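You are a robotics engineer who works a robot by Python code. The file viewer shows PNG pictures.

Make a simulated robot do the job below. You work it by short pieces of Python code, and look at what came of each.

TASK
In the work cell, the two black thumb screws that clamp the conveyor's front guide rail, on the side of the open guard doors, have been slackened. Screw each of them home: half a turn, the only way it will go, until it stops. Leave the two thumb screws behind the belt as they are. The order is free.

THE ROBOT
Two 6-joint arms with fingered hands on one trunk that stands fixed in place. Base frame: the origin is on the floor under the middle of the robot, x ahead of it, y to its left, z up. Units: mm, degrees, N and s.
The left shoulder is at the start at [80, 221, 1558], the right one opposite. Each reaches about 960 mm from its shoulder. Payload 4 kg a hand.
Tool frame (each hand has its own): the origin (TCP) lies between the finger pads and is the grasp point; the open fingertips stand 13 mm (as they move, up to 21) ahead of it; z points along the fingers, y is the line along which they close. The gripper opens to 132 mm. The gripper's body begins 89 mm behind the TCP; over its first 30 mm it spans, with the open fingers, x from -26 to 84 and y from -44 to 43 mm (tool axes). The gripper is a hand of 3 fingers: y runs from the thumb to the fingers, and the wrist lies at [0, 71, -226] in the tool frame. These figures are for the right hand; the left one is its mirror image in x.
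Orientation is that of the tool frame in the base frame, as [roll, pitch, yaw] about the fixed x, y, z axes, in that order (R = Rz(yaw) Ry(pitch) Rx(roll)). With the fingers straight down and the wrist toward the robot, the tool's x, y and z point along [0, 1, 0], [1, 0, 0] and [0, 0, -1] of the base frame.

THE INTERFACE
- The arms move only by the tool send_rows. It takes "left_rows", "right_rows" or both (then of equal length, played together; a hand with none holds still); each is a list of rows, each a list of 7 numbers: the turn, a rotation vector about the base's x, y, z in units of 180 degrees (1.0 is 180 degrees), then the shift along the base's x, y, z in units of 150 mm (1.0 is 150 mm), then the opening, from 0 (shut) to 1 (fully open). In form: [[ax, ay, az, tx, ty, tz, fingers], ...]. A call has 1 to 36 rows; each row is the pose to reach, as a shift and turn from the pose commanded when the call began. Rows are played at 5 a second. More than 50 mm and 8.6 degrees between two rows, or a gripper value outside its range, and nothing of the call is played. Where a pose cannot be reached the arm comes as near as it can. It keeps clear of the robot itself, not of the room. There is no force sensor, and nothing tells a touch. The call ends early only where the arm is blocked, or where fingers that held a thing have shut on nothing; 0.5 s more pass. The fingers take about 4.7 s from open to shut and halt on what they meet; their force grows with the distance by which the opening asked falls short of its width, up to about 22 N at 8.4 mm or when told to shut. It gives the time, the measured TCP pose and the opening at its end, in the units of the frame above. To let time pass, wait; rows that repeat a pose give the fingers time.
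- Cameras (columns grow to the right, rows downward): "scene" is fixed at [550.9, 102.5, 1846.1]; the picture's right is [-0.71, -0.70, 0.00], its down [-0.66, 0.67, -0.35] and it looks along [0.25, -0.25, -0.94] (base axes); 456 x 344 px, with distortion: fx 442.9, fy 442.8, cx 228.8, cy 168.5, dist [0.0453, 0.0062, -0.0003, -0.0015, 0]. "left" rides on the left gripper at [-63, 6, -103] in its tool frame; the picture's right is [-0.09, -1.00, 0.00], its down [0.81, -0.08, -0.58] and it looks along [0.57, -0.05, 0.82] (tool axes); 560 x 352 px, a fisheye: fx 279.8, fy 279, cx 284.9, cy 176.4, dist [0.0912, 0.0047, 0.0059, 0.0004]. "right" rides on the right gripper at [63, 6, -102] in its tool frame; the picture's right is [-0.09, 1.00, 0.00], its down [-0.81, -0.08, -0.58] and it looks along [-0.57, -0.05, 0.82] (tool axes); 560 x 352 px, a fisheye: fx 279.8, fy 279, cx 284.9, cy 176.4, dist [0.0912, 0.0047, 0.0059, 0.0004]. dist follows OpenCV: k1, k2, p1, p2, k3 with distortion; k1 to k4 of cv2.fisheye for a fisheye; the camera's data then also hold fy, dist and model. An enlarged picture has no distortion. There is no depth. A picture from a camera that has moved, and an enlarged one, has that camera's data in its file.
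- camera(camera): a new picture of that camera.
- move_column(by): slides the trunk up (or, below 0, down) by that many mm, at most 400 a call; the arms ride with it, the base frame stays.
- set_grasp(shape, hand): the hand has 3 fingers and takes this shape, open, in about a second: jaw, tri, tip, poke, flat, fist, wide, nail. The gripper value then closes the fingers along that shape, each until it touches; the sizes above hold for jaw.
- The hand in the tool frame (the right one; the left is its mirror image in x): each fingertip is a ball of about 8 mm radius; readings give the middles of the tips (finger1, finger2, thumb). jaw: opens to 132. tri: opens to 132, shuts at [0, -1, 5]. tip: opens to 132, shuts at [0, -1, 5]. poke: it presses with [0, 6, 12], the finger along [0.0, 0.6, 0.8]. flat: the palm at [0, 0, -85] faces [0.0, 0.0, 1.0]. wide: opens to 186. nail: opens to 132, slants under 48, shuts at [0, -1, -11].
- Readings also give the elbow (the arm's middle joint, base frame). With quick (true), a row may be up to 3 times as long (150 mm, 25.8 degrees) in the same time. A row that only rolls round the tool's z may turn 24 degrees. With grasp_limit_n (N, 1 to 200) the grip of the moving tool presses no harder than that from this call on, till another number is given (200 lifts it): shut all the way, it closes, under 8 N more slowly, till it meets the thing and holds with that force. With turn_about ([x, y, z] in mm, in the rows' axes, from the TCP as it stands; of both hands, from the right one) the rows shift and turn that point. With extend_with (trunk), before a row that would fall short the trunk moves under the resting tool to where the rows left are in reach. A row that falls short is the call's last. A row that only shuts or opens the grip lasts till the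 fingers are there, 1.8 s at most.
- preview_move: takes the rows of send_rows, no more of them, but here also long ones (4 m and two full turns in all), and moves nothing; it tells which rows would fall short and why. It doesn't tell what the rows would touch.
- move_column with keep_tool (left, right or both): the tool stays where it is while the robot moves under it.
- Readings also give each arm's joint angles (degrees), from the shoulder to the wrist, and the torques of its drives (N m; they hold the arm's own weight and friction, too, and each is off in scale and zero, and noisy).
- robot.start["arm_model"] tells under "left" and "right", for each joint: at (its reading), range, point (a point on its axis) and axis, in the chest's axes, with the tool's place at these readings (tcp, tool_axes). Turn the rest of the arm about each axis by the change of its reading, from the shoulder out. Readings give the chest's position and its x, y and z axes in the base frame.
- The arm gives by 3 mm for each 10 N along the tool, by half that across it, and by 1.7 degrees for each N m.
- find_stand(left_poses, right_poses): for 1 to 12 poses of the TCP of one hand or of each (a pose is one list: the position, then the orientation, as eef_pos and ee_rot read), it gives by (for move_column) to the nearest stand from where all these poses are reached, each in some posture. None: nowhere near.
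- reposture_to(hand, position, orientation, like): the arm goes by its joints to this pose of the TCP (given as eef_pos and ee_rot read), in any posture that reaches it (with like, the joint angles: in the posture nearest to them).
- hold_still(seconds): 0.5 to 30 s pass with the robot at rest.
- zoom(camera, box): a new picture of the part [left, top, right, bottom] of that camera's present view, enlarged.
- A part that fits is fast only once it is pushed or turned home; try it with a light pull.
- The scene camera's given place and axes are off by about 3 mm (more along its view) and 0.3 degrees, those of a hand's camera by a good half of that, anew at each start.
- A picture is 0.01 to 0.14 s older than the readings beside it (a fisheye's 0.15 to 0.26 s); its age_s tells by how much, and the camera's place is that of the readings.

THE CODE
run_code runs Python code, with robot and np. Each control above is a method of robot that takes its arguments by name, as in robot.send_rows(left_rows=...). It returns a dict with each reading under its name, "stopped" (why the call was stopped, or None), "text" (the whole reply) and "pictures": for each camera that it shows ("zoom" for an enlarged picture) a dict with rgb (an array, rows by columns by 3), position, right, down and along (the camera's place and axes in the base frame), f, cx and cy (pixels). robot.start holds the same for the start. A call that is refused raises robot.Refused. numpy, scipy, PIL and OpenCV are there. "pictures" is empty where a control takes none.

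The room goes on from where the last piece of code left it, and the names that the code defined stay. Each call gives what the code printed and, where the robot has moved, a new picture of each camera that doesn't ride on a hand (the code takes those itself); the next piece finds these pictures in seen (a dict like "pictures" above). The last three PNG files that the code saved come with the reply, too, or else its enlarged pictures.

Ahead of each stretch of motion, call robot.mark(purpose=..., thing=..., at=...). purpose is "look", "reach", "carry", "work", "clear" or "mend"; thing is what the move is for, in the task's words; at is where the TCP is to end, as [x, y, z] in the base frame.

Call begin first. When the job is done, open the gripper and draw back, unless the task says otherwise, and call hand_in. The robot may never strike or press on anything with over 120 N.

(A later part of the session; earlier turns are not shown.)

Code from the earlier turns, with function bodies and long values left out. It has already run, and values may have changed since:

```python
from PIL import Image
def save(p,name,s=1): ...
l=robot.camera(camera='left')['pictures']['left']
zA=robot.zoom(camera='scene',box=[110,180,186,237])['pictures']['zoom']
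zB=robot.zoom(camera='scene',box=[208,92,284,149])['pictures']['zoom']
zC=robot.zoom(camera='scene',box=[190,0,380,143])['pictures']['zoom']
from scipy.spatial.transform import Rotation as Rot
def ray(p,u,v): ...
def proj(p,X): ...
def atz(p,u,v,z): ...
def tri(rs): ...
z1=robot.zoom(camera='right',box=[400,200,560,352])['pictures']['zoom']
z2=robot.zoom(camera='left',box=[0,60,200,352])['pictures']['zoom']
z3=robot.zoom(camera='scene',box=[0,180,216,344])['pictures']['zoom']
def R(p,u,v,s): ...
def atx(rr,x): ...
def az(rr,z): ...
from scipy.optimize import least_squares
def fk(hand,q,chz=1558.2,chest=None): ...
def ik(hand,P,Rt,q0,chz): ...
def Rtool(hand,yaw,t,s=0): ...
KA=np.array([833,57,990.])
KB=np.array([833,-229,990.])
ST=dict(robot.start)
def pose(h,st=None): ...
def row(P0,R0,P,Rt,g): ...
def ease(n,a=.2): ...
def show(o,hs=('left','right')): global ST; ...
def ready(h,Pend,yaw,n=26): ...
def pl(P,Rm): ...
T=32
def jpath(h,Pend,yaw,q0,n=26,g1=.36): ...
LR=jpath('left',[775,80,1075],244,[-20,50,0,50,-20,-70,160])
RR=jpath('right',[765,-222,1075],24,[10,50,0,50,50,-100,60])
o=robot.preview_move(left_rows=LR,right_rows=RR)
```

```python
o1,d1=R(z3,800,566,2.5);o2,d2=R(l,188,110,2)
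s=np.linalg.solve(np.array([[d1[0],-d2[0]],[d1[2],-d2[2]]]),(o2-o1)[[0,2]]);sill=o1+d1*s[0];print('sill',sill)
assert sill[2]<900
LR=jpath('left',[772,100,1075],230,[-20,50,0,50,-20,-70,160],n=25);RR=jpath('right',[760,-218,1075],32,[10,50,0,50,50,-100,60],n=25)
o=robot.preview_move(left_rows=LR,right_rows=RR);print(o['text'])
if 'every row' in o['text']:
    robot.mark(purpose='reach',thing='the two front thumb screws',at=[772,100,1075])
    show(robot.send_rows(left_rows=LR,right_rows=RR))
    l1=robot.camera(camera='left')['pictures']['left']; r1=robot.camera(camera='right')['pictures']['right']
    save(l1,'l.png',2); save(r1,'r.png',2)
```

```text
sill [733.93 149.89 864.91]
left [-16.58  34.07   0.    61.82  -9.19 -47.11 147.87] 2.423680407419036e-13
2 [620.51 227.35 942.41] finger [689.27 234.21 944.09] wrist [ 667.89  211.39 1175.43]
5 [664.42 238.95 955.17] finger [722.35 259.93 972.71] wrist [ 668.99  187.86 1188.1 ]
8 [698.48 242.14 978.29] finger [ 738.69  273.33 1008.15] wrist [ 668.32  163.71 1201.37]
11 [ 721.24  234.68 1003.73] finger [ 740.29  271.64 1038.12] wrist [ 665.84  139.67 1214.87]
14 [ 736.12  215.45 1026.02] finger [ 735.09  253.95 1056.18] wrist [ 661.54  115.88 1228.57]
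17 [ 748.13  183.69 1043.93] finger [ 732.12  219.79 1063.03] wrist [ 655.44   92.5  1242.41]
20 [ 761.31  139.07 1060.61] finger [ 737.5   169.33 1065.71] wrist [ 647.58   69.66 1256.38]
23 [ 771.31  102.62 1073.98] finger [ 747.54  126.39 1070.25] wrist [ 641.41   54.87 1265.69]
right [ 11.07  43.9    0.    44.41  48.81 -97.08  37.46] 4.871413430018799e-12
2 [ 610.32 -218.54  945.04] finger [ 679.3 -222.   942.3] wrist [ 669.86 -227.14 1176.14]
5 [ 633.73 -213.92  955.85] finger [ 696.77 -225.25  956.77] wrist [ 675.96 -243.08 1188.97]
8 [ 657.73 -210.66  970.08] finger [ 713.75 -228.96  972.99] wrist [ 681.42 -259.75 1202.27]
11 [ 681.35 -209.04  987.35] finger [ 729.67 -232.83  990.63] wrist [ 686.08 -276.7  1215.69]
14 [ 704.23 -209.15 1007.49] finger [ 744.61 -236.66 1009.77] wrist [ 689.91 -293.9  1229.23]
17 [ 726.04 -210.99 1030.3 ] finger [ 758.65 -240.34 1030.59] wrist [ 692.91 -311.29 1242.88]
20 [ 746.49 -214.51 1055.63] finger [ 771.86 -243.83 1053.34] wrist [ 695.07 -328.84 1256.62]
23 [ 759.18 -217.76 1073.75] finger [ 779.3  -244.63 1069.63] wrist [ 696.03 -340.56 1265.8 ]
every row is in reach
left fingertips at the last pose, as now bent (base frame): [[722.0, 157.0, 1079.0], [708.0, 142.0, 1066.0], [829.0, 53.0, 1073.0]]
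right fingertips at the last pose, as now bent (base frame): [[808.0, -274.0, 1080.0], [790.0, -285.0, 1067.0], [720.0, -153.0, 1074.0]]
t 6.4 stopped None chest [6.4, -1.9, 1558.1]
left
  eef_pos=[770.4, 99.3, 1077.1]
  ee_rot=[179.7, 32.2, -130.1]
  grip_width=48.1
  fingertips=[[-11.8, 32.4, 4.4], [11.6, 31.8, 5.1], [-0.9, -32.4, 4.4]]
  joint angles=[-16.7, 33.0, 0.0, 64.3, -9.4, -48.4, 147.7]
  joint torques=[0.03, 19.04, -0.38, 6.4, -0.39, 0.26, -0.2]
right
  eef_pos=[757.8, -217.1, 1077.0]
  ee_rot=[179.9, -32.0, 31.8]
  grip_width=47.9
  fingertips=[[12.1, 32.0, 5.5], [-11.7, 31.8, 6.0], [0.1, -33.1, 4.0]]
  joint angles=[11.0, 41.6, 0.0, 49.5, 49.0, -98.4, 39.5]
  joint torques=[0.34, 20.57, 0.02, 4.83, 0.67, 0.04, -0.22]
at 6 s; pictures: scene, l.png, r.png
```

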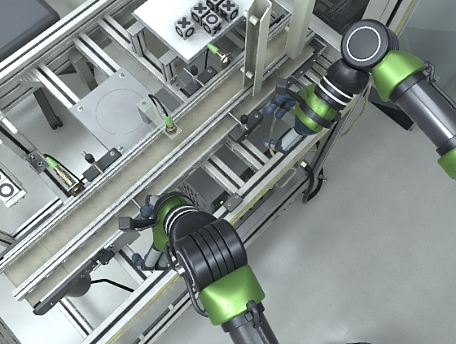

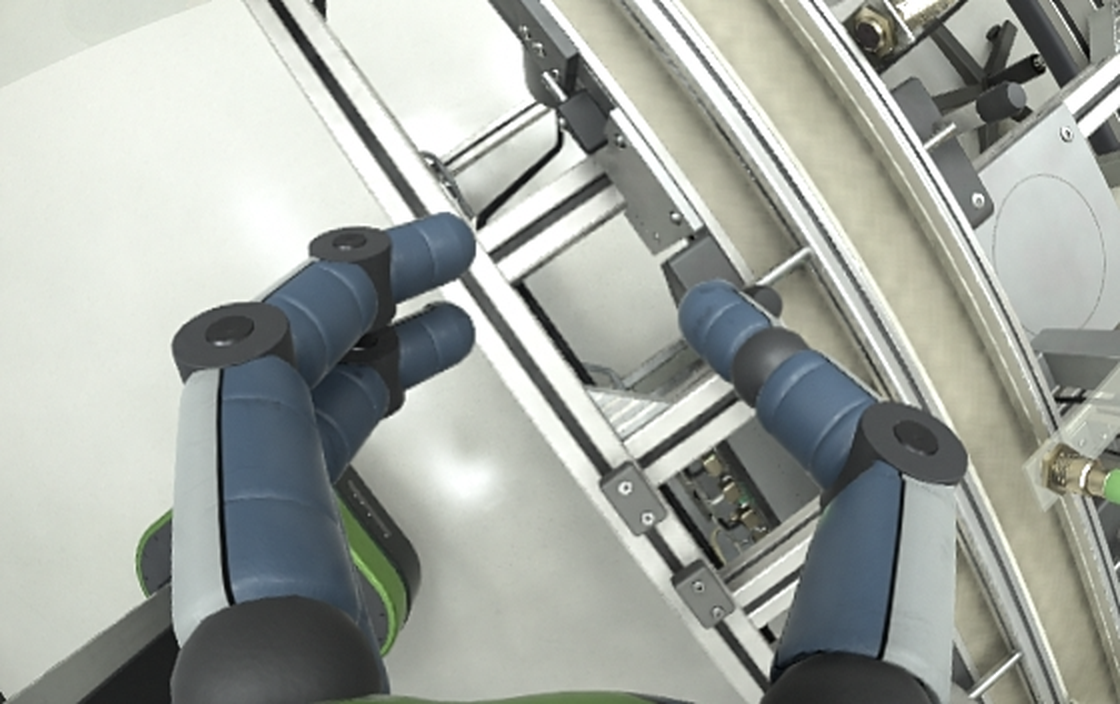

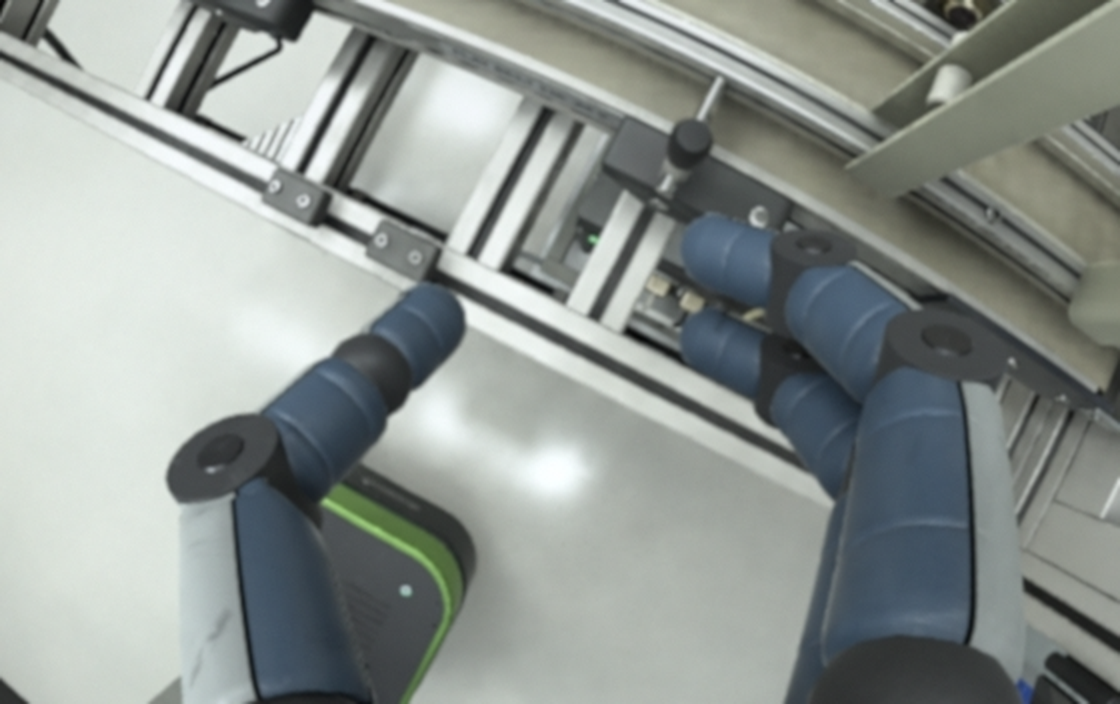

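```python
zl1=robot.zoom(camera='left',box=[325,95,425,195])['pictures']['zoom']
zr1=robot.zoom(camera='right',box=[295,25,395,125])['pictures']['zoom']
zl1b=robot.zoom(camera='left',box=[445,15,545,115])['pictures']['zoom']
ST1=ST
save(zl1,'z1.png',2);save(zr1,'z2.png',2);save(zl1b,'z3.png',2)
for p in (zl1,zr1,zl1b): print(p['rgb'].shape,{k:v for k,v in p.items() if k!='rgb'})
```

```text
(560, 560, 3) {'position': array([ 764.6,  102.9, 1197.3]), 'right': array([ 0.81, -0.58,  0.05]), 'down': array([-0.58, -0.81,  0.05]), 'along': array([ 0.01, -0.07, -1.  ]), 'f': 1397.4, 'cx': -201.9, 'cy': 452.1, 'age_s': 0.23}
(560, 560, 3) {'position': array([ 758.9, -221. , 1196.9]), 'right': array([ 0.46, -0.89, -0.05]), 'down': array([-0.89, -0.46,  0.05]), 'along': array([-0.07,  0.02, -1.  ]), 'f': 1323.6, 'cx': -36.3, 'cy': 805.8, 'age_s': 0.164}
(560, 560, 3) {'position': array([ 764.6,  102.9, 1197.3]), 'right': array([ 0.81, -0.58,  0.05]), 'down': array([-0.58, -0.81,  0.05]), 'along': array([ 0.01, -0.07, -1.  ]), 'f': 827.3, 'cx': -521.0, 'cy': 716.4, 'age_s': 0.23}
at 6 s; pictures: z1.png, z2.png, z3.png
```

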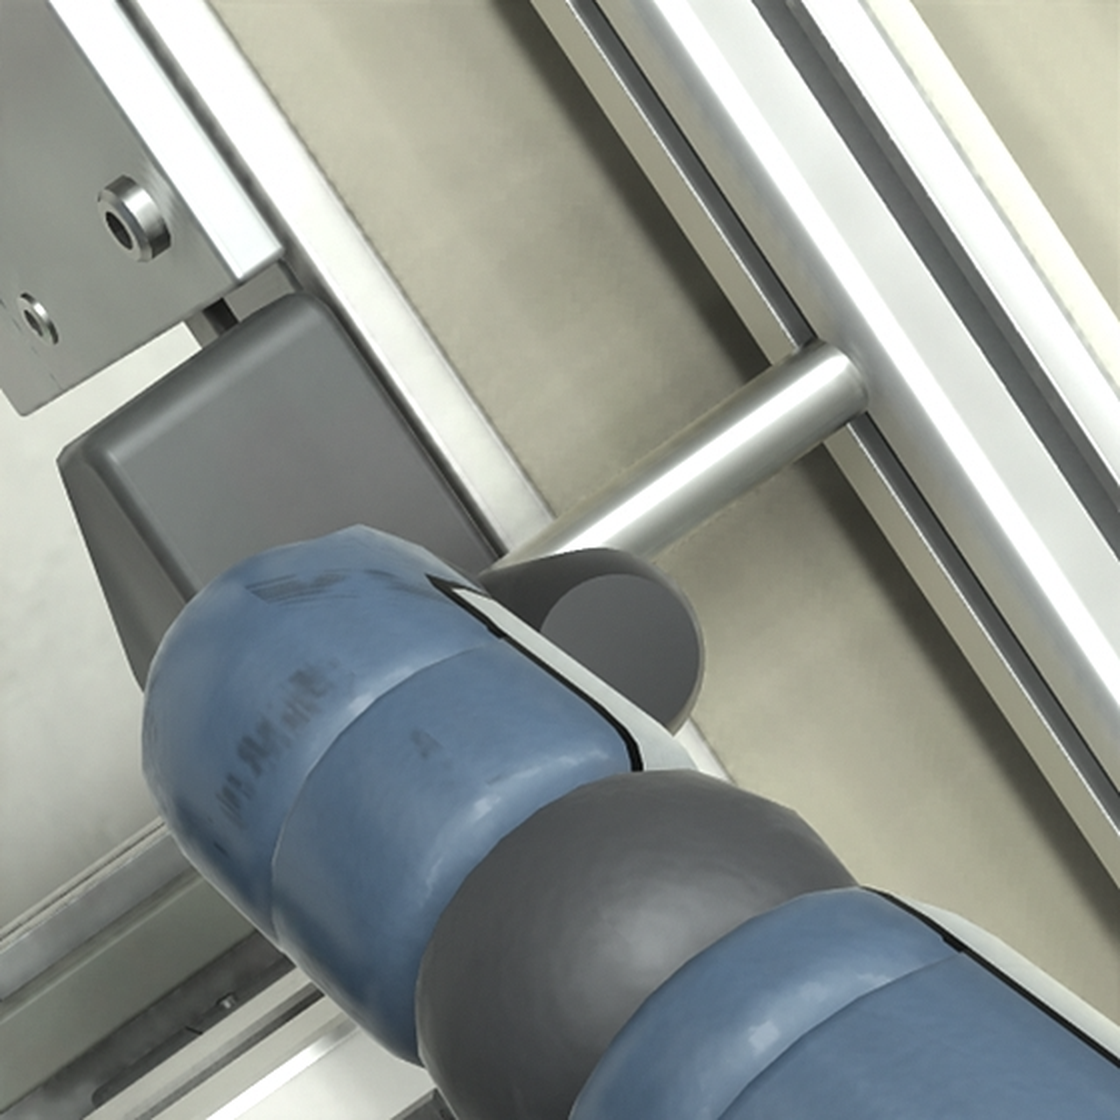

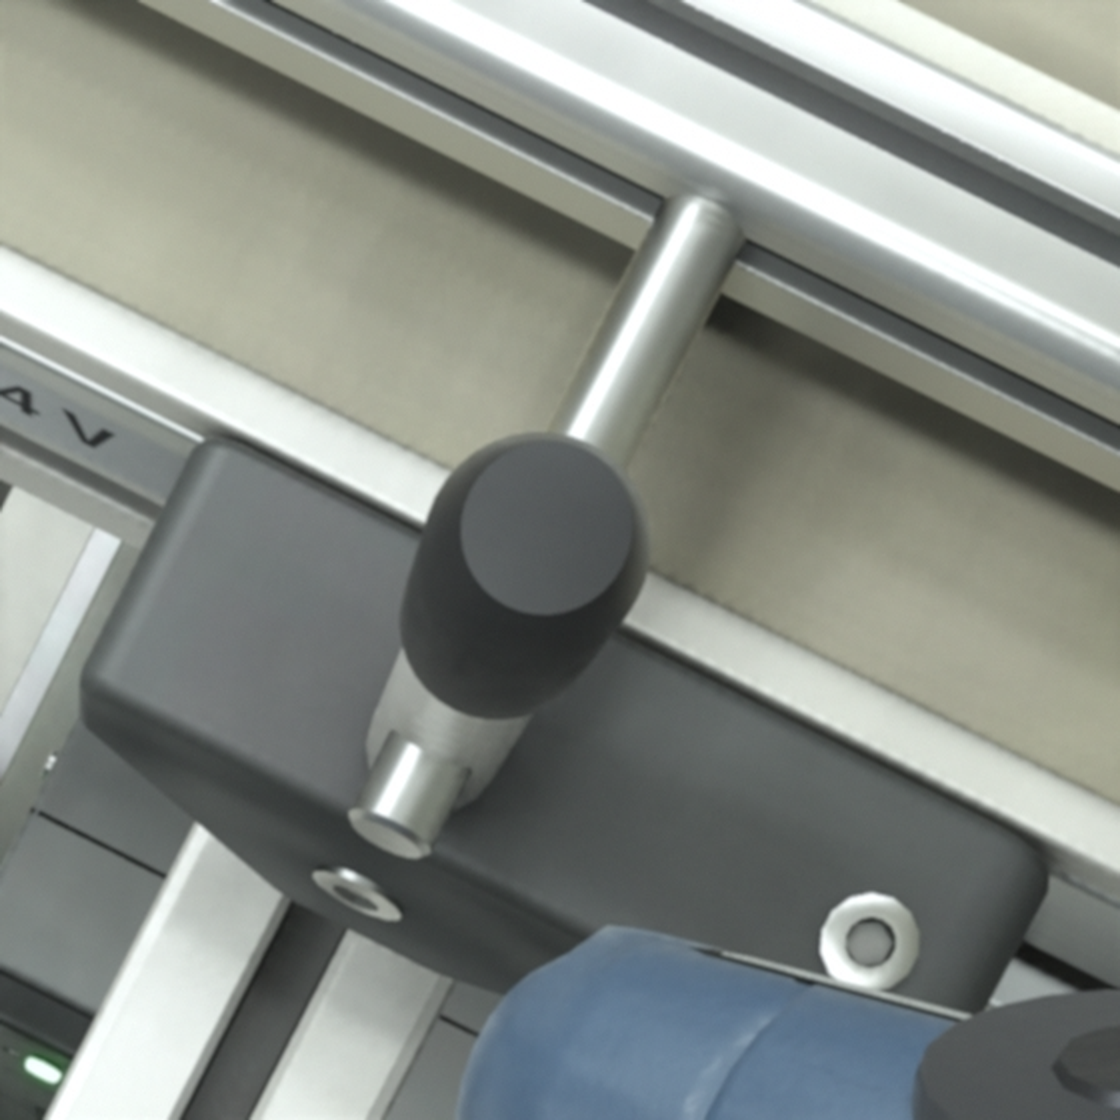

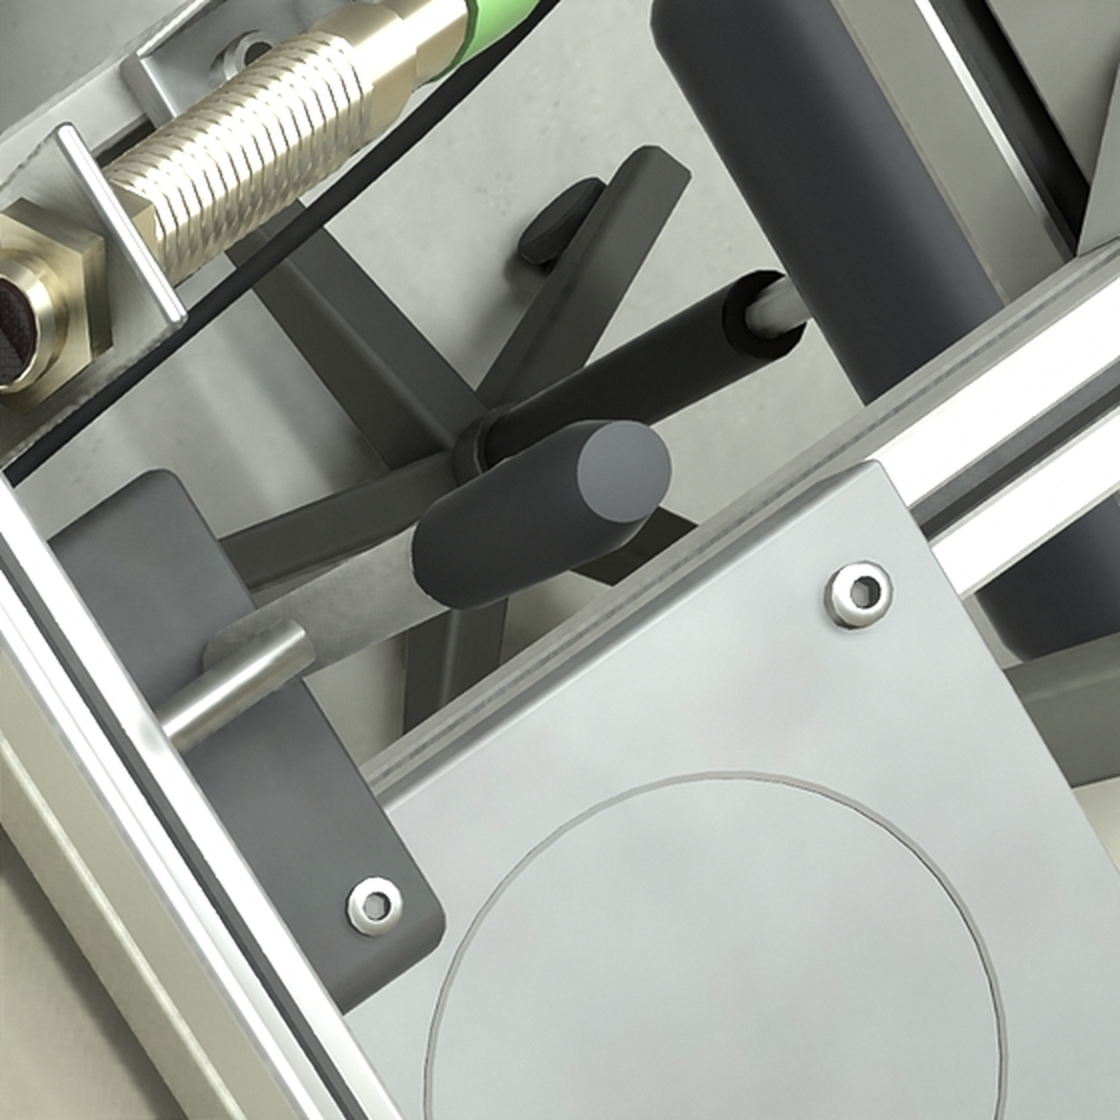

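```python
print('B',tri([R(zB,436,303,2),R(zr1,547,528,2)]))
print('A',tri([R(zA,400,352,2),R(zl1,619,654,2)]))
print('B bolt',tri([R(zB,580,286,2),R(zr1,870,941,2)]))
print('sill bolt',tri([R(l1,626,487,2),R(r1,275,186,2)]),tri([R(l1,648,517,2),R(r1,303,201,2)]),tri([R(l1,699,587,2),R(r1,381,240,2)]),tri([R(l1,717,612,2),R(r1,414,257,2)]))
print('mag corner',tri([R(zC,380,578,2.5),R(r1,846,168,2)]))
for z in (995,1000,1005): print(z,az(R(zl1,619,654,2),z),az(R(zr1,547,528,2),z),az(R(zl1b,624,471,2),z))
from PIL import ImageDraw
PROF=[(0,6.3),(-3,7.7),(-6,8.5),(-10,8.6),(-15,8.4),(-22,7.5)]
def overlay(p,top,name,s=2,prof=None,crop=None):
    im=Image.fromarray(p['rgb'].astype(np.uint8));im=im.resize((im.width*s,im.height*s),Image.LANCZOS);d=ImageDraw.Draw(im)
    a=np.linspace(0,2*np.pi,60)
    for dz,rad in prof or PROF:
        uv=(proj(p,top+np.c_[rad*np.cos(a),rad*np.sin(a),dz+0*a])+.5)*s-.5
        d.line([tuple(x) for x in uv],fill=(255,0,0))
    if crop: im=im.crop(crop)
    im.save(name)
overlay(zl1b,az(R(zl1b,624,471,2),1000),'o1.png',4,crop=(600,700,1500,1400));overlay(zr1,az(R(zr1,547,528,2),1000),'o2.png',4,crop=(600,750,1500,1750))
```

```text
B (array([ 827.19, -221.3 , 1017.77]), [1.3704800339732839, 1.3704800339733145])
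A (array([841.48,  56.3 , 978.23]), [2.0590758152610396, 2.0590758152610698])
B bolt (array([ 827.69, -261.57,  968.52]), [1.934091178171623, 1.9340911781714665])
sill bolt (array([746.38,  -2.46, 880.49]), [0.9465968832309564, 0.9465968832305751]) (array([746.14, -25.96, 880.45]), [1.1614798736468912, 1.1614798736464627]) (array([746.08, -85.08, 880.08]), [0.7839215692826732, 0.7839215692822703]) (array([ 745.84, -108.32,  879.51]), [0.6633956651898195, 0.6633956651896022])
mag corner (array([ 851.77, -275.84, 1003.36]), [0.07488291454469308, 0.07488291454475517])
995 [837.58  60.07 995.  ] [ 837.51 -221.55  995.  ] [1003.94   65.69  995.  ]
1000 [ 835.78   61.13 1000.  ] [ 835.57 -221.54 1000.  ] [ 998.03   66.61 1000.  ]
1005 [ 833.98   62.19 1005.  ] [ 833.62 -221.53 1005.  ] [ 992.11   67.53 1005.  ]
at 6 s; pictures: o1.png, o2.png
```

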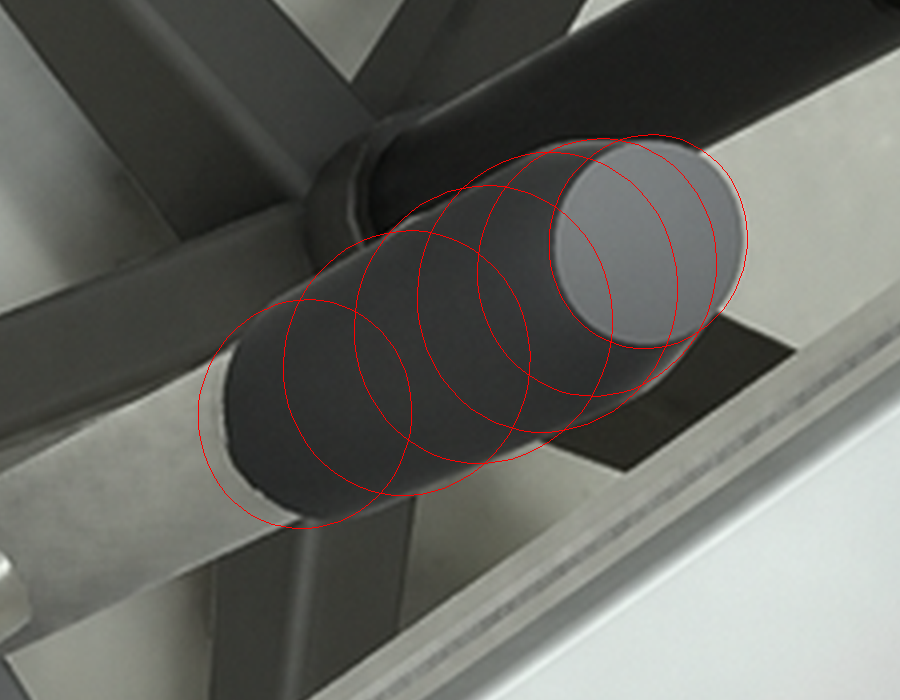

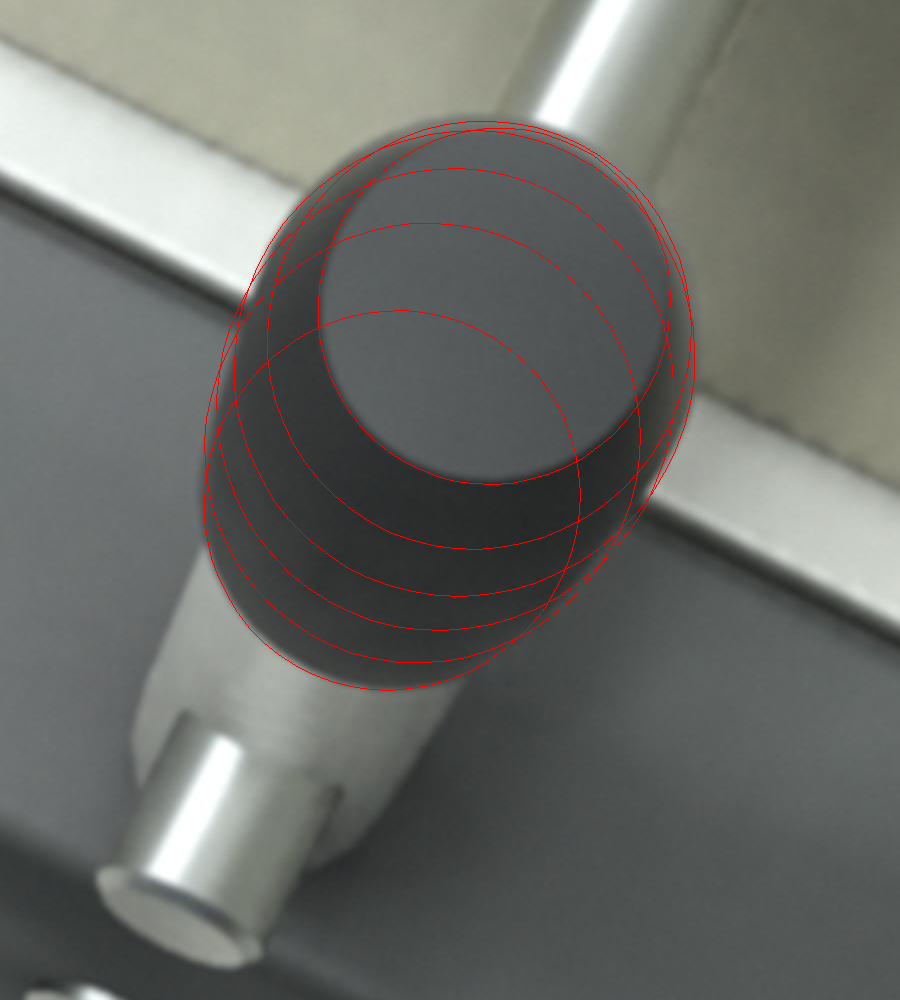

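```python
print(az(R(z3,1063,268,2.5),880.4),az(R(z3,1105,228,2.5),880.4))
robot.mark(purpose='reach',thing='the two front thumb screws',at=[772,100,1075])
o=robot.move_column(by=-330,keep_tool='both');show(o)
KA=np.array([835.8,61,991.]);KB=np.array([835.5,-221.5,991.])
for h,K,ys in (('left',KA,[230,240,244,246,248,250,230,200,170,155,150,146,143,140,137,134]),('right',KB,[20,24,27,30,33,36,20,0,-30,-60,-75,-78,-80,-82,-84])):
    P0,R0=pose(h)
    print(ys,robot.preview_move(**{h+'_rows':[row(P0,R0,K,Rtool(h,y,T),.36) for y in ys]})['text'])
```

```text
[743.12  -8.21 880.4 ] [742.83 -32.38 880.4 ]
t 9.5 stopped None chest [5.1, -1.1, 1396.3]
left
  eef_pos=[770.1, 99.1, 1077.4]
  ee_rot=[179.7, 32.2, -130.1]
  grip_width=48.1
  fingertips=[[-11.8, 32.4, 4.4], [11.6, 31.8, 5.1], [-0.9, -32.4, 4.4]]
  joint angles=[-16.7, 39.1, 0.0, 81.6, -7.4, -71.6, 143.8]
  joint torques=[0.6, 21.26, -0.87, 5.63, -0.28, 0.31, -0.22]
right
  eef_pos=[756.6, -217.2, 1077.5]
  ee_rot=[179.9, -32.0, 31.8]
  grip_width=47.9
  fingertips=[[12.1, 32.0, 5.5], [-11.7, 31.8, 6.0], [0.1, -33.1, 4.0]]
  joint angles=[11.0, 45.5, 0.0, 69.9, 54.6, -113.6, 59.3]
  joint torques=[0.05, 20.38, -0.47, 4.87, 0.64, 0.39, -0.23]
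[230, 240, 244, 246, 248, 250, 230, 200, 170, 155, 150, 146, 143, 140, 137, 134] left hand would fall short: row 5, 6, 12, 13, 14, 15, 16 (row 5: joint 6 at its end (1 is at the shoulder); short by 3.0 mm and 4.0 degrees; no clear posture reaches the last pose from here; it does with the tool turned by [-3.0, -28.0, 11.0] degrees about the base axes; with extend_with the robot looks for a place from which the rows are in reach)
left fingertips at the last pose, as now bent (base frame): [[868.0, 75.0, 992.0], [854.0, 89.0, 979.0], [815.0, 38.0, 987.0]]
[20, 24, 27, 30, 33, 36, 20, 0, -30, -60, -75, -78, -80, -82, -84] right hand would fall short: row 4, 5, 6, 7, 13, 14, 15 (row 4: the arm is stretched; short by 1.0 mm and 3.0 degrees; another posture of the arm reaches the last pose; with extend_with the robot looks for a place from which the rows are in reach)
right fingertips at the last pose, as now bent (base frame): [[806.0, -237.0, 992.0], [804.0, -217.0, 980.0], [870.0, -220.0, 987.0]]
at 9 s; pictures: scene
```

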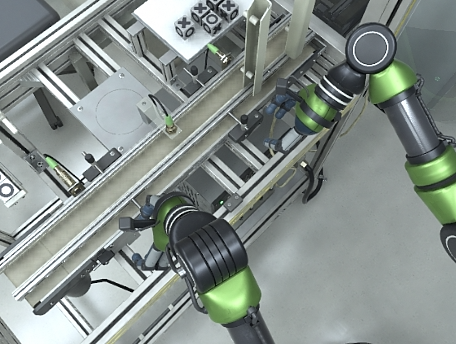

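```python
def Rc(p,u,v,s):
    o,d=R(p,u,v,s);return o+np.array([3.3,6.1,0]),d
mc,e=tri([Rc(zC,380,578,2.5),R(r1,846,168,2)]);print('mag corner',mc,e,tri([Rc(zC,425,538,2.5),R(r1,892,198,2)]))
P1,R1=pose('right',ST1)
def toolx(rr,x,P=P1,Rm=R1):
    o,d=rr;o=Rm.T@(o-P);d=Rm.T@d;return o+d*(x-o[0])/d[0]
pts={'pip':toolx(R(r1,945,340,2),22),'pip out':toolx(R(r1,1007,358,2),22),'dip':toolx(R(r1,812,245,2),21),'dipout':toolx(R(r1,858,248,2),21),'mcp out':toolx(R(r1,1040,660,2),16),'tip':toolx(R(r1,720,250,2),12),'thumb out':toolx(R(r1,167,470,2),10)}
pts.update({'cam1':np.array([84,30,-89]),'cam2':np.array([84,-20,-89]),'cam3':np.array([84,43,-89])})
for k,v in pts.items():
    print(k,v,[ (y,(KB+Rtool('right',y,T)@v).round(0).tolist()) for y in (26,0,-30)])
```

```text
mag corner [ 867.3  -284.97  970.14] [0.3475311511240196, 0.3475311511239735] (array([ 867.84, -310.39,  967.65]), [0.26627275834148906, 0.2662727583416382])
pip [ 22.    49.95 -47.48] [(26, [852.0, -269.0, 1043.0]), (0, [829.0, -271.0, 1043.0]), (-30, [805.0, -262.0, 1043.0])]
pip out [ 22.    56.68 -52.49] [(26, [852.0, -276.0, 1047.0]), (0, [826.0, -278.0, 1047.0]), (-30, [799.0, -266.0, 1047.0])]
dip [ 21.    43.16 -14.77] [(26, [863.0, -256.0, 1015.0]), (0, [845.0, -265.0, 1015.0]), (-30, [823.0, -264.0, 1015.0])]
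dipout [ 21.    51.14 -16.87] [(26, [866.0, -264.0, 1016.0]), (0, [844.0, -273.0, 1016.0]), (-30, [818.0, -270.0, 1016.0])]
mcp out [ 16.    40.8  -87.45] [(26, [824.0, -273.0, 1074.0]), (0, [803.0, -262.0, 1074.0]), (-30, [787.0, -240.0, 1074.0])]
tip [12.   31.13  4.21] [(26, [860.0, -244.0, 994.0]), (0, [848.0, -253.0, 994.0]), (-30, [831.0, -255.0, 994.0])]
thumb out [ 10.   -64.46 -50.47] [(26, [791.0, -172.0, 1039.0]), (0, [817.0, -157.0, 1039.0]), (-30, [852.0, -157.0, 1039.0])]
cam1 [ 84  30 -89] [(26, [870.0, -238.0, 1111.0]), (0, [860.0, -251.0, 1111.0]), (-30, [841.0, -260.0, 1111.0])]
cam2 [ 84 -20 -89] [(26, [848.0, -193.0, 1111.0]), (0, [860.0, -201.0, 1111.0]), (-30, [866.0, -216.0, 1111.0])]
cam3 [ 84  43 -89] [(26, [876.0, -250.0, 1111.0]), (0, [860.0, -264.0, 1111.0]), (-30, [835.0, -271.0, 1111.0])]
at 9 s; pictures: none, as the robot has not moved
```

```python
print(tri([R(z1,1007,881,2),R(r1,846,168,2)]))
print(tri([R(z1,1007,881,2),R(r1,846,168,2),Rc(zC,380,578,2.5)]))
print(tri([Rc(zC,596,495,2.5),R(z1,873,538,2)]),tri([Rc(z3,277,650,2.5),R(z2,237,558,2)]))
print('B',tri([Rc(zB,436,303,2),R(zr1,547,528,2)]))
for chz in (1396,1336):
  for z in (1085,1025,991):
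    print(chz,z,[ik('right',np.r_[KB[:2],z],Rtool('right',y,T),[10,55,0,50,50,-100,60],chz) for y in (22,)])
  for y in (-76,-78,-80,-82): print(y,ik('right',KB,Rtool('right',y,T),[-8,55,0,50,-20,-60,160],chz))
  for y in (244,246,248): print(y,ik('left',KA,Rtool('left',y,T),[-18,55,0,50,-20,-60,160],chz))
  for y in (146,143,140): print(y,ik('left',KA,Rtool('left',y,T),[-4,55,0,50,50,-100,60],chz))
```

```text
(array([ 807.91, -304.49, 1006.6 ]), [50.53478213728182, 50.53478213728176])
(array([ 827.76, -296.66, 1000.03]), [69.76101195136432, 31.870878705182047, 38.18785372322265])
(array([ 846.55, -388.26,  931.23]), [0.9870695714497328, 0.9870695714496626]) (array([845.86, 314.78, 913.22]), [0.7245835729872038, 0.7245835729871837])
B (array([ 834.95, -221.5 , 1000.85]), [0.26544986690416233, 0.2654498669043712])
1396 1085 [(array([  9.4 ,  58.42,   0.  ,  45.3 ,  50.18, -98.22,  56.88]), np.float64(4.636221527809495e-13))]
1396 1025 [(array([  9.4 ,  57.49,   0.  ,  37.14,  49.53, -92.35,  49.9 ]), np.float64(4.2084513596600465e-13))]
1396 991 [(array([  9.4 ,  58.8 ,   0.  ,  28.85,  49.52, -87.81,  44.59]), np.float64(2.502077602141009e-13))]
-76 (array([ -8.48,  52.86,   0.  ,  40.54, -26.41, -50.27, 171.56]), np.float64(1.9989260818857162e-11))
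-78 (array([ -8.37,  52.86,   0.  ,  40.85, -26.36, -50.93, 172.  ]), np.float64(5.2529843586100124))
-80 (array([ -8.21,  52.71,   0.  ,  41.51, -25.98, -51.68, 172.  ]), np.float64(11.352554578288608))
-82 (array([ -8.05,  52.6 ,   0.  ,  42.08, -25.61, -52.39, 172.  ]), np.float64(17.478016901910948))
244 (array([-19.95,  57.41,   0.  ,  31.88, -26.3 , -45.79, 172.  ]), np.float64(4.934131388880887))
246 (array([-19.81,  56.87,   0.  ,  33.3 , -25.85, -46.78, 172.  ]), np.float64(10.77341424500665))
248 (array([-19.67,  56.45,   0.  ,  34.45, -25.43, -47.68, 172.  ]), np.float64(16.684461146005916))
146 (array([ -2.96,  67.02,   0.  ,  12.11,  50.09, -80.86,  38.  ]), np.float64(5.901216220988462))
143 (array([ -2.78,  67.06,   0.  ,  12.11,  49.68, -82.42,  35.84]), np.float64(10.189685488949168))
140 (array([ -2.62,  67.12,   0.  ,  12.11,  49.17, -83.93,  33.7 ]), np.float64(14.536406446308764))
1336 1085 [(array([   9.4 ,   61.43,    0.  ,   49.42,   51.2 , -102.73,   62.48]), np.float64(3.1528680197993736e-13))]
1336 1025 [(array([  9.4 ,  58.42,   0.  ,  45.3 ,  50.18, -98.22,  56.88]), np.float64(3.2234908112741067e-13))]
1336 991 [(array([  9.4 ,  57.56,   0.  ,  41.34,  49.74, -95.11,  53.16]), np.float64(5.22428051598805e-13))]
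-76 (array([ -8.48,  53.4 ,   0.  ,  49.51, -23.55, -58.89, 166.63]), np.float64(5.729968028417946e-12))
-78 (array([ -8.72,  54.41,   0.  ,  47.54, -25.47, -58.92, 169.42]), np.float64(5.812155751763158e-13))
-80 (array([ -8.91,  55.39,   0.  ,  45.63, -27.19, -59.01, 172.  ]), np.float64(0.544017534493345))
-82 (array([ -8.77,  55.31,   0.  ,  46.11, -26.97, -59.66, 172.  ]), np.float64(6.80557789488518))
244 (array([-20.27,  58.12,   0.  ,  40.21, -24.63, -54.63, 168.64]), np.float64(1.0971498786090819e-12))
246 (array([-20.5 ,  59.46,   0.  ,  37.55, -26.75, -54.4 , 171.8 ]), np.float64(2.3867120560662782e-11))
248 (array([-20.4 ,  59.18,   0.  ,  38.38, -26.63, -55.14, 172.  ]), np.float64(5.733705900286583))
146 (array([ -2.83,  64.22,   0.  ,  27.96,  49.48, -90.57,  48.19]), np.float64(1.4549680420627195e-11))
143 (array([ -2.57,  69.81,   0.  ,  16.47,  49.44, -89.22,  41.58]), np.float64(4.799497220296839e-13))
140 (array([ -2.4 ,  71.92,   0.  ,  12.11,  49.14, -89.31,  37.62]), np.float64(4.062971802795161))
at 9 s; pictures: none, as the robot has not moved
```

```python
print('rail face',az(R(zr1,705,215,2),964))
KA=np.array([835.5,61.5,991.]);KB=np.array([835.2,-221.5,991.])
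def yaw_of(h): 
    return ST[h+'_ee_rot'][2]%360 if h=='left' else ST[h+'_ee_rot'][2]
def line(h,Pend,Rend,g0,g1,n):
    P0,R0=pose(h);rv=Rot.from_matrix(Rend@R0.T).as_rotvec()
    return [[float(v) for v in np.r_[rv*s/np.pi,(np.array(Pend)-P0)*s/150,g0+(g1-g0)*s]] for s in ease(n,.3)]
LR=line('left',[KA[0],KA[1],1088],Rtool('left',244,T),.36,.28,7);RR=line('right',[KB[0],KB[1],1088],Rtool('right',22,T),.36,.28,7)
o=robot.preview_move(left_rows=LR,right_rows=RR);print(o['text'])
if 'every row' in o['text']:
    robot.mark(purpose='reach',thing='the two front thumb screws',at=[835.5,61.5,991])
    show(robot.send_rows(left_rows=LR,right_rows=RR));ST2=ST
    l2=robot.camera(camera='left')['pictures']['left']; r2=robot.camera(camera='right')['pictures']['right']
    def zoomat(h,full,X,w=47):
        u,v=proj(full,X)[0]
        return robot.zoom(camera=h,box=[int(u-w),int(v-w),int(u-w)+2*w,int(v-w)+2*w])['pictures']['zoom']
    zl2=zoomat('left',l2,KA+[0,0,9]);zr2=zoomat('right',r2,KB+[0,0,9])
    save(r2,'r.png',2);save(zl2,'z1.png',2);save(zr2,'z2.png',2)
```

```text
rail face [ 878.4  -221.34  964.  ]
every row is in reach
left fingertips at the last pose, as now bent (base frame): [[813.0, 88.0, 1089.0], [804.0, 69.0, 1076.0], [866.0, 50.0, 1084.0]]
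right fingertips at the last pose, as now bent (base frame): [[860.0, -246.0, 1089.0], [841.0, -254.0, 1077.0], [826.0, -190.0, 1084.0]]
t 11.4 stopped None chest [5.8, -2.1, 1396.0]
left
  eef_pos=[835.1, 62.3, 1087.5]
  ee_rot=[-180.0, 31.7, -116.2]
  grip_width=38.2
  fingertips=[[-11.5, 26.7, 5.4], [12.4, 25.1, 5.0], [0.4, -28.8, 3.3]]
  joint angles=[-20.1, 57.2, 0.0, 48.8, -22.3, -61.3, 164.8]
  joint torques=[0.43, 24.63, -0.84, 6.26, -0.27, 0.3, -0.34]
right
  eef_pos=[836.8, -221.0, 1087.9]
  ee_rot=[-179.7, -31.7, 22.1]
  grip_width=39.1
  fingertips=[[11.9, 26.5, 5.6], [-11.9, 27.0, 4.7], [0.5, -28.5, 4.1]]
  joint angles=[9.3, 57.8, 0.0, 47.6, 50.4, -99.5, 58.2]
  joint torques=[-0.22, 23.39, 0.33, 6.05, 0.59, 0.41, -0.19]
at 11 s; pictures: scene, r.png, z1.png, z2.png
```

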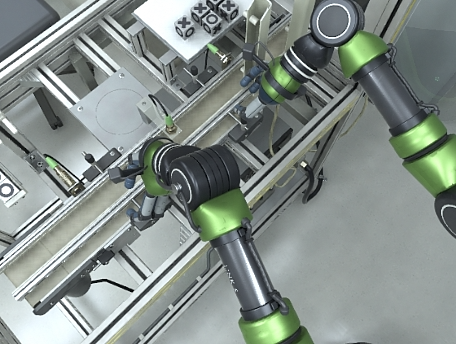

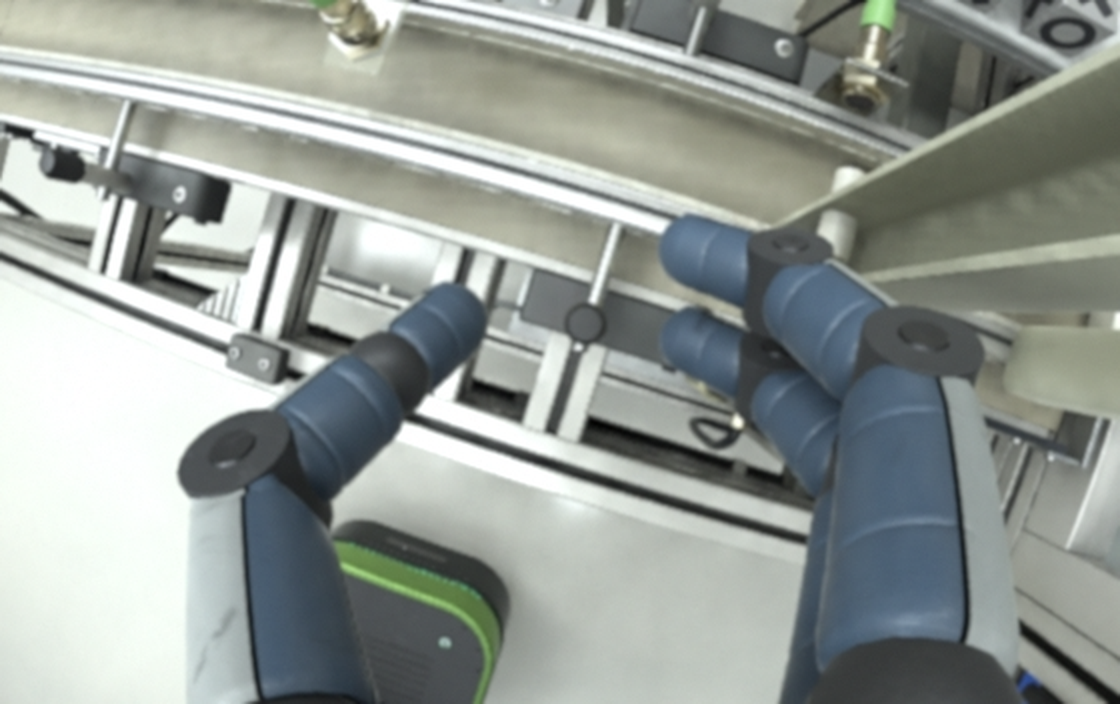

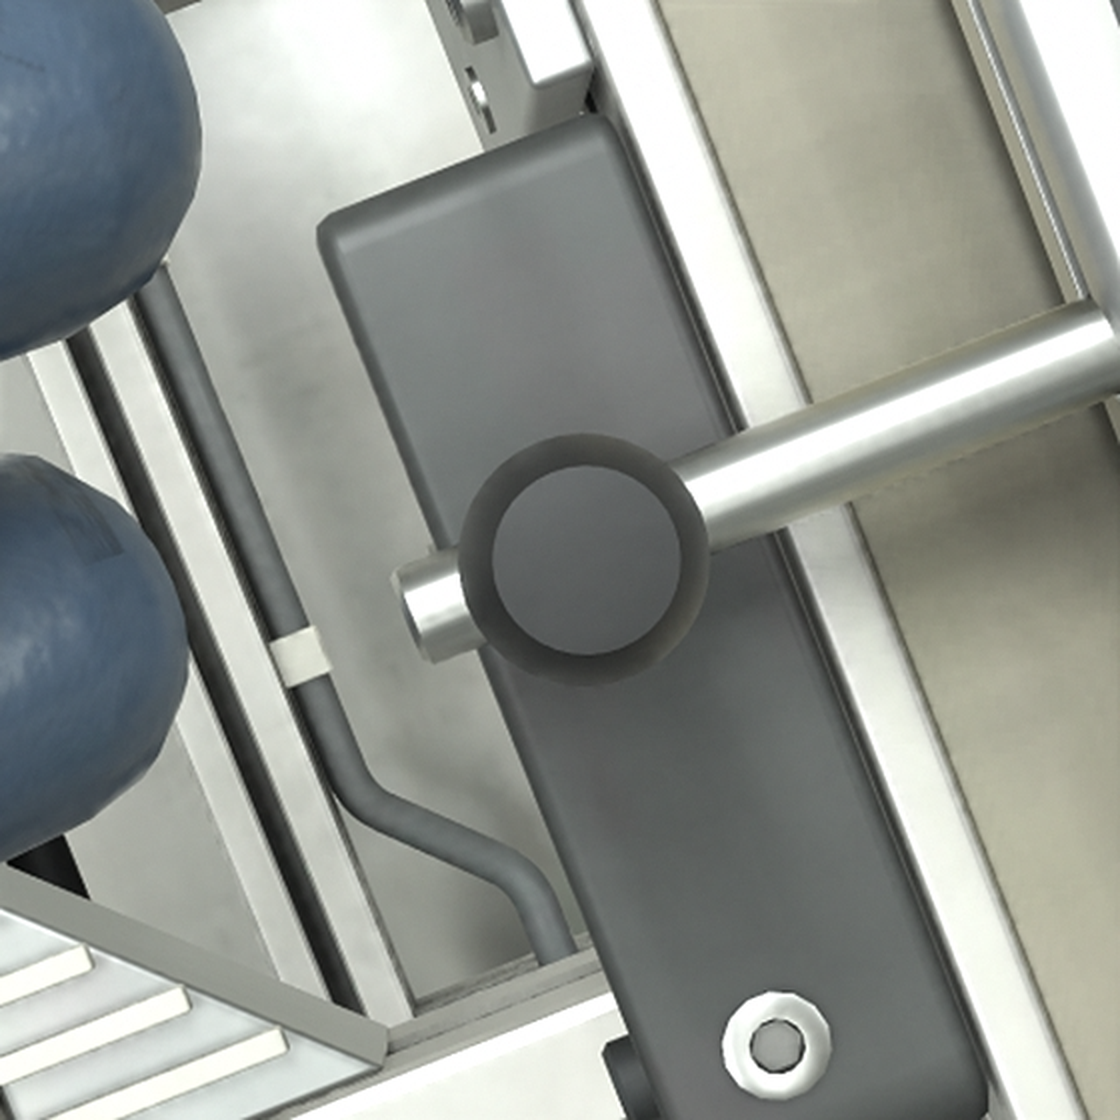

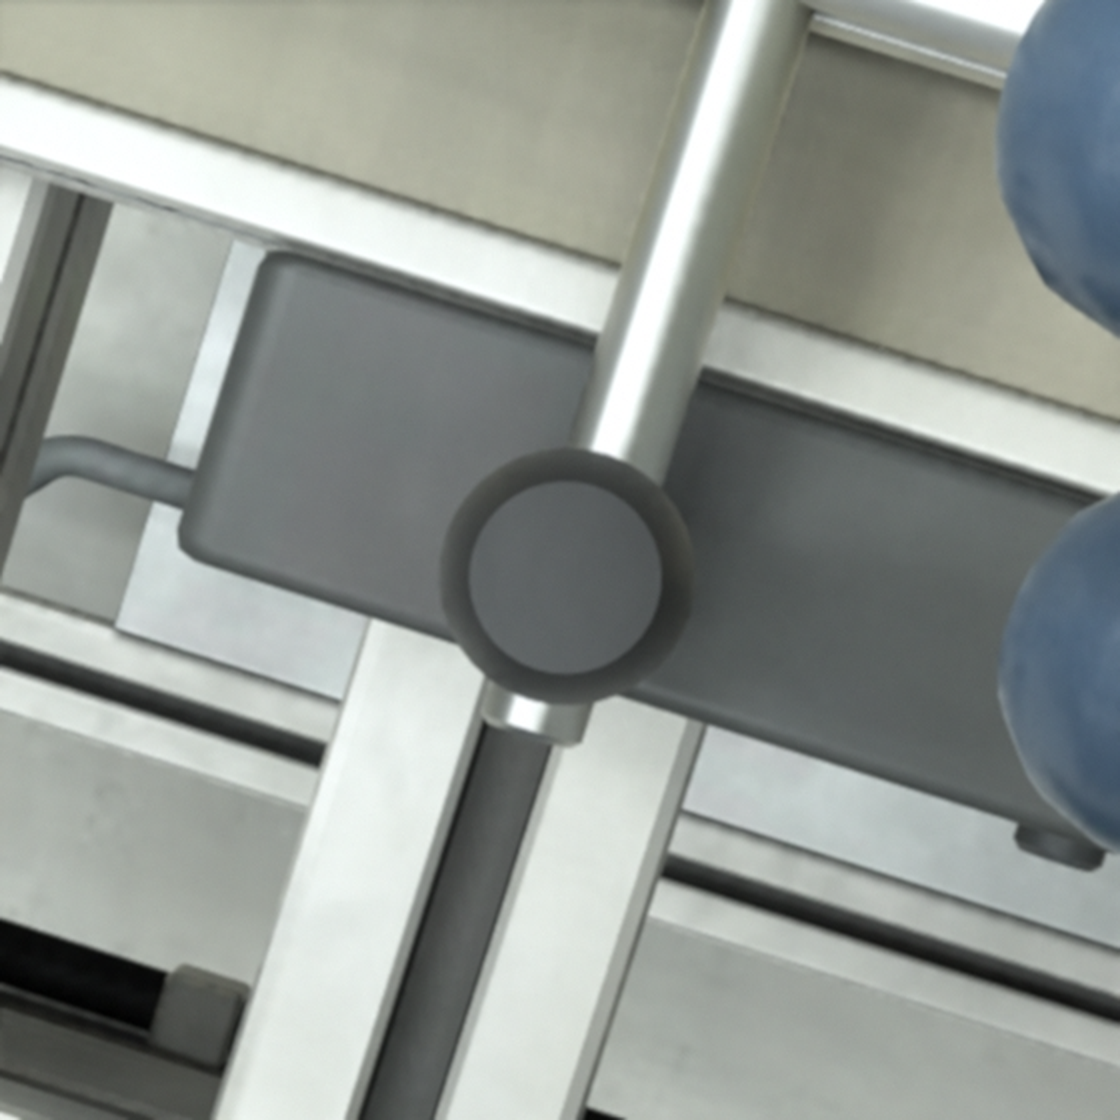

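```python
from scipy.ndimage import map_coordinates,gaussian_filter
def fit_top(p,C,r0=6.2,w=1.0,n=180,sign=-1,ret=False):
    g=gaussian_filter(p['rgb'].astype(float).mean(2),.8);C=np.array(C,float)
    a=np.linspace(0,2*np.pi,n,endpoint=False)
    for it in range(3):
        rs=np.linspace(r0-w,r0+w,81)
        X=C+np.stack([np.outer(np.cos(a),rs),np.outer(np.sin(a),rs),np.zeros((n,81))],2)
        uv=proj(p,X.reshape(-1,3));val=map_coordinates(g,[uv[:,1],uv[:,0]],order=3).reshape(n,81)
        gr=sign*np.gradient(val,axis=1);k=gr.argmax(1)
        ww=np.clip(gr-.5*gr.max(1,keepdims=True),0,None)+1e-9;rr=(ww*rs).sum(1)/ww.sum(1)
        E=C[:2]+np.c_[np.cos(a),np.sin(a)]*rr[:,None]
        s=least_squares(lambda x:np.linalg.norm(E-x[:2],axis=1)-x[2],np.r_[C[:2],r0],loss='cauchy',f_scale=.05)
        C[:2]=s.x[:2];r0=s.x[2];w=.5
    if ret: return C,r0,a,s.fun
    return C,r0
A2,ra=fit_top(zl2,az(R(zl2,587,560,2),1000));B2,rb=fit_top(zr2,az(R(zr2,565,577,2),1000))
A1,ra1=fit_top(zl1,az(R(zl1,619,654,2),1000));B1,rb1=fit_top(zr1,az(R(zr1,547,528,2),1000))
print(A2,ra,A1,ra1,B2,rb,B1,rb1)
def rto(p,X): d=X-p['position'];return p['position'],d/np.linalg.norm(d)
print(tri([rto(zl2,A2),rto(zl1,A1)]),tri([rto(zr2,B2),rto(zr1,B1)]))
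o1,d1=R(r1,1000,75,2);o2,d2=R(r2,950,138,2)
s=np.linalg.solve(np.array([[d1[0],-d2[0]],[d1[1],-d2[1]]]),(o2-o1)[:2]);print('chute far edge?',o1+d1*s[0])
o2,d2=R(r2,1000,246,2)
s=np.linalg.solve(np.array([[d1[0],-d2[0]],[d1[1],-d2[1]]]),(o2-o1)[:2]);print('chute front edge',o1+d1*s[0])
print(proj(l2,KB),proj(r2,KA))
zr2A=zoomat('right',r2,KA,w=28)
save(zr2A,'z1.png',2);save(l2,'l.png',2)
g=zl2['rgb'].astype(float).mean(2)[200:360,213:373]
Image.fromarray(np.clip((gaussian_filter(g,1.2)-gaussian_filter(g,6))*30+128,0,255).astype(np.uint8)).resize((800,800),Image.BICUBIC).save('e.png')
```

```text
[ 836.93   61.49 1000.  ] 6.004841475750392 [ 835.37   61.15 1000.  ] 5.828236065609807 [ 834.86 -221.43 1000.  ] 6.069517139470297 [ 835.49 -221.47 1000.  ] 6.094008005528548
(array([836.77,  60.96, 996.9 ]), [0.547100973414344, 0.547100973414322]) (array([ 834.88, -221.47, 1001.57]), [0.0004829457560452801, 0.00048294575602098516])
chute far edge? [ 947.78 -333.4   977.61]
chute front edge [ 872.74 -288.74 1064.74]
[[379.74 410.93]] [[30.9  81.65]]
at 11 s; pictures: z1.png, l.png, e.png
```

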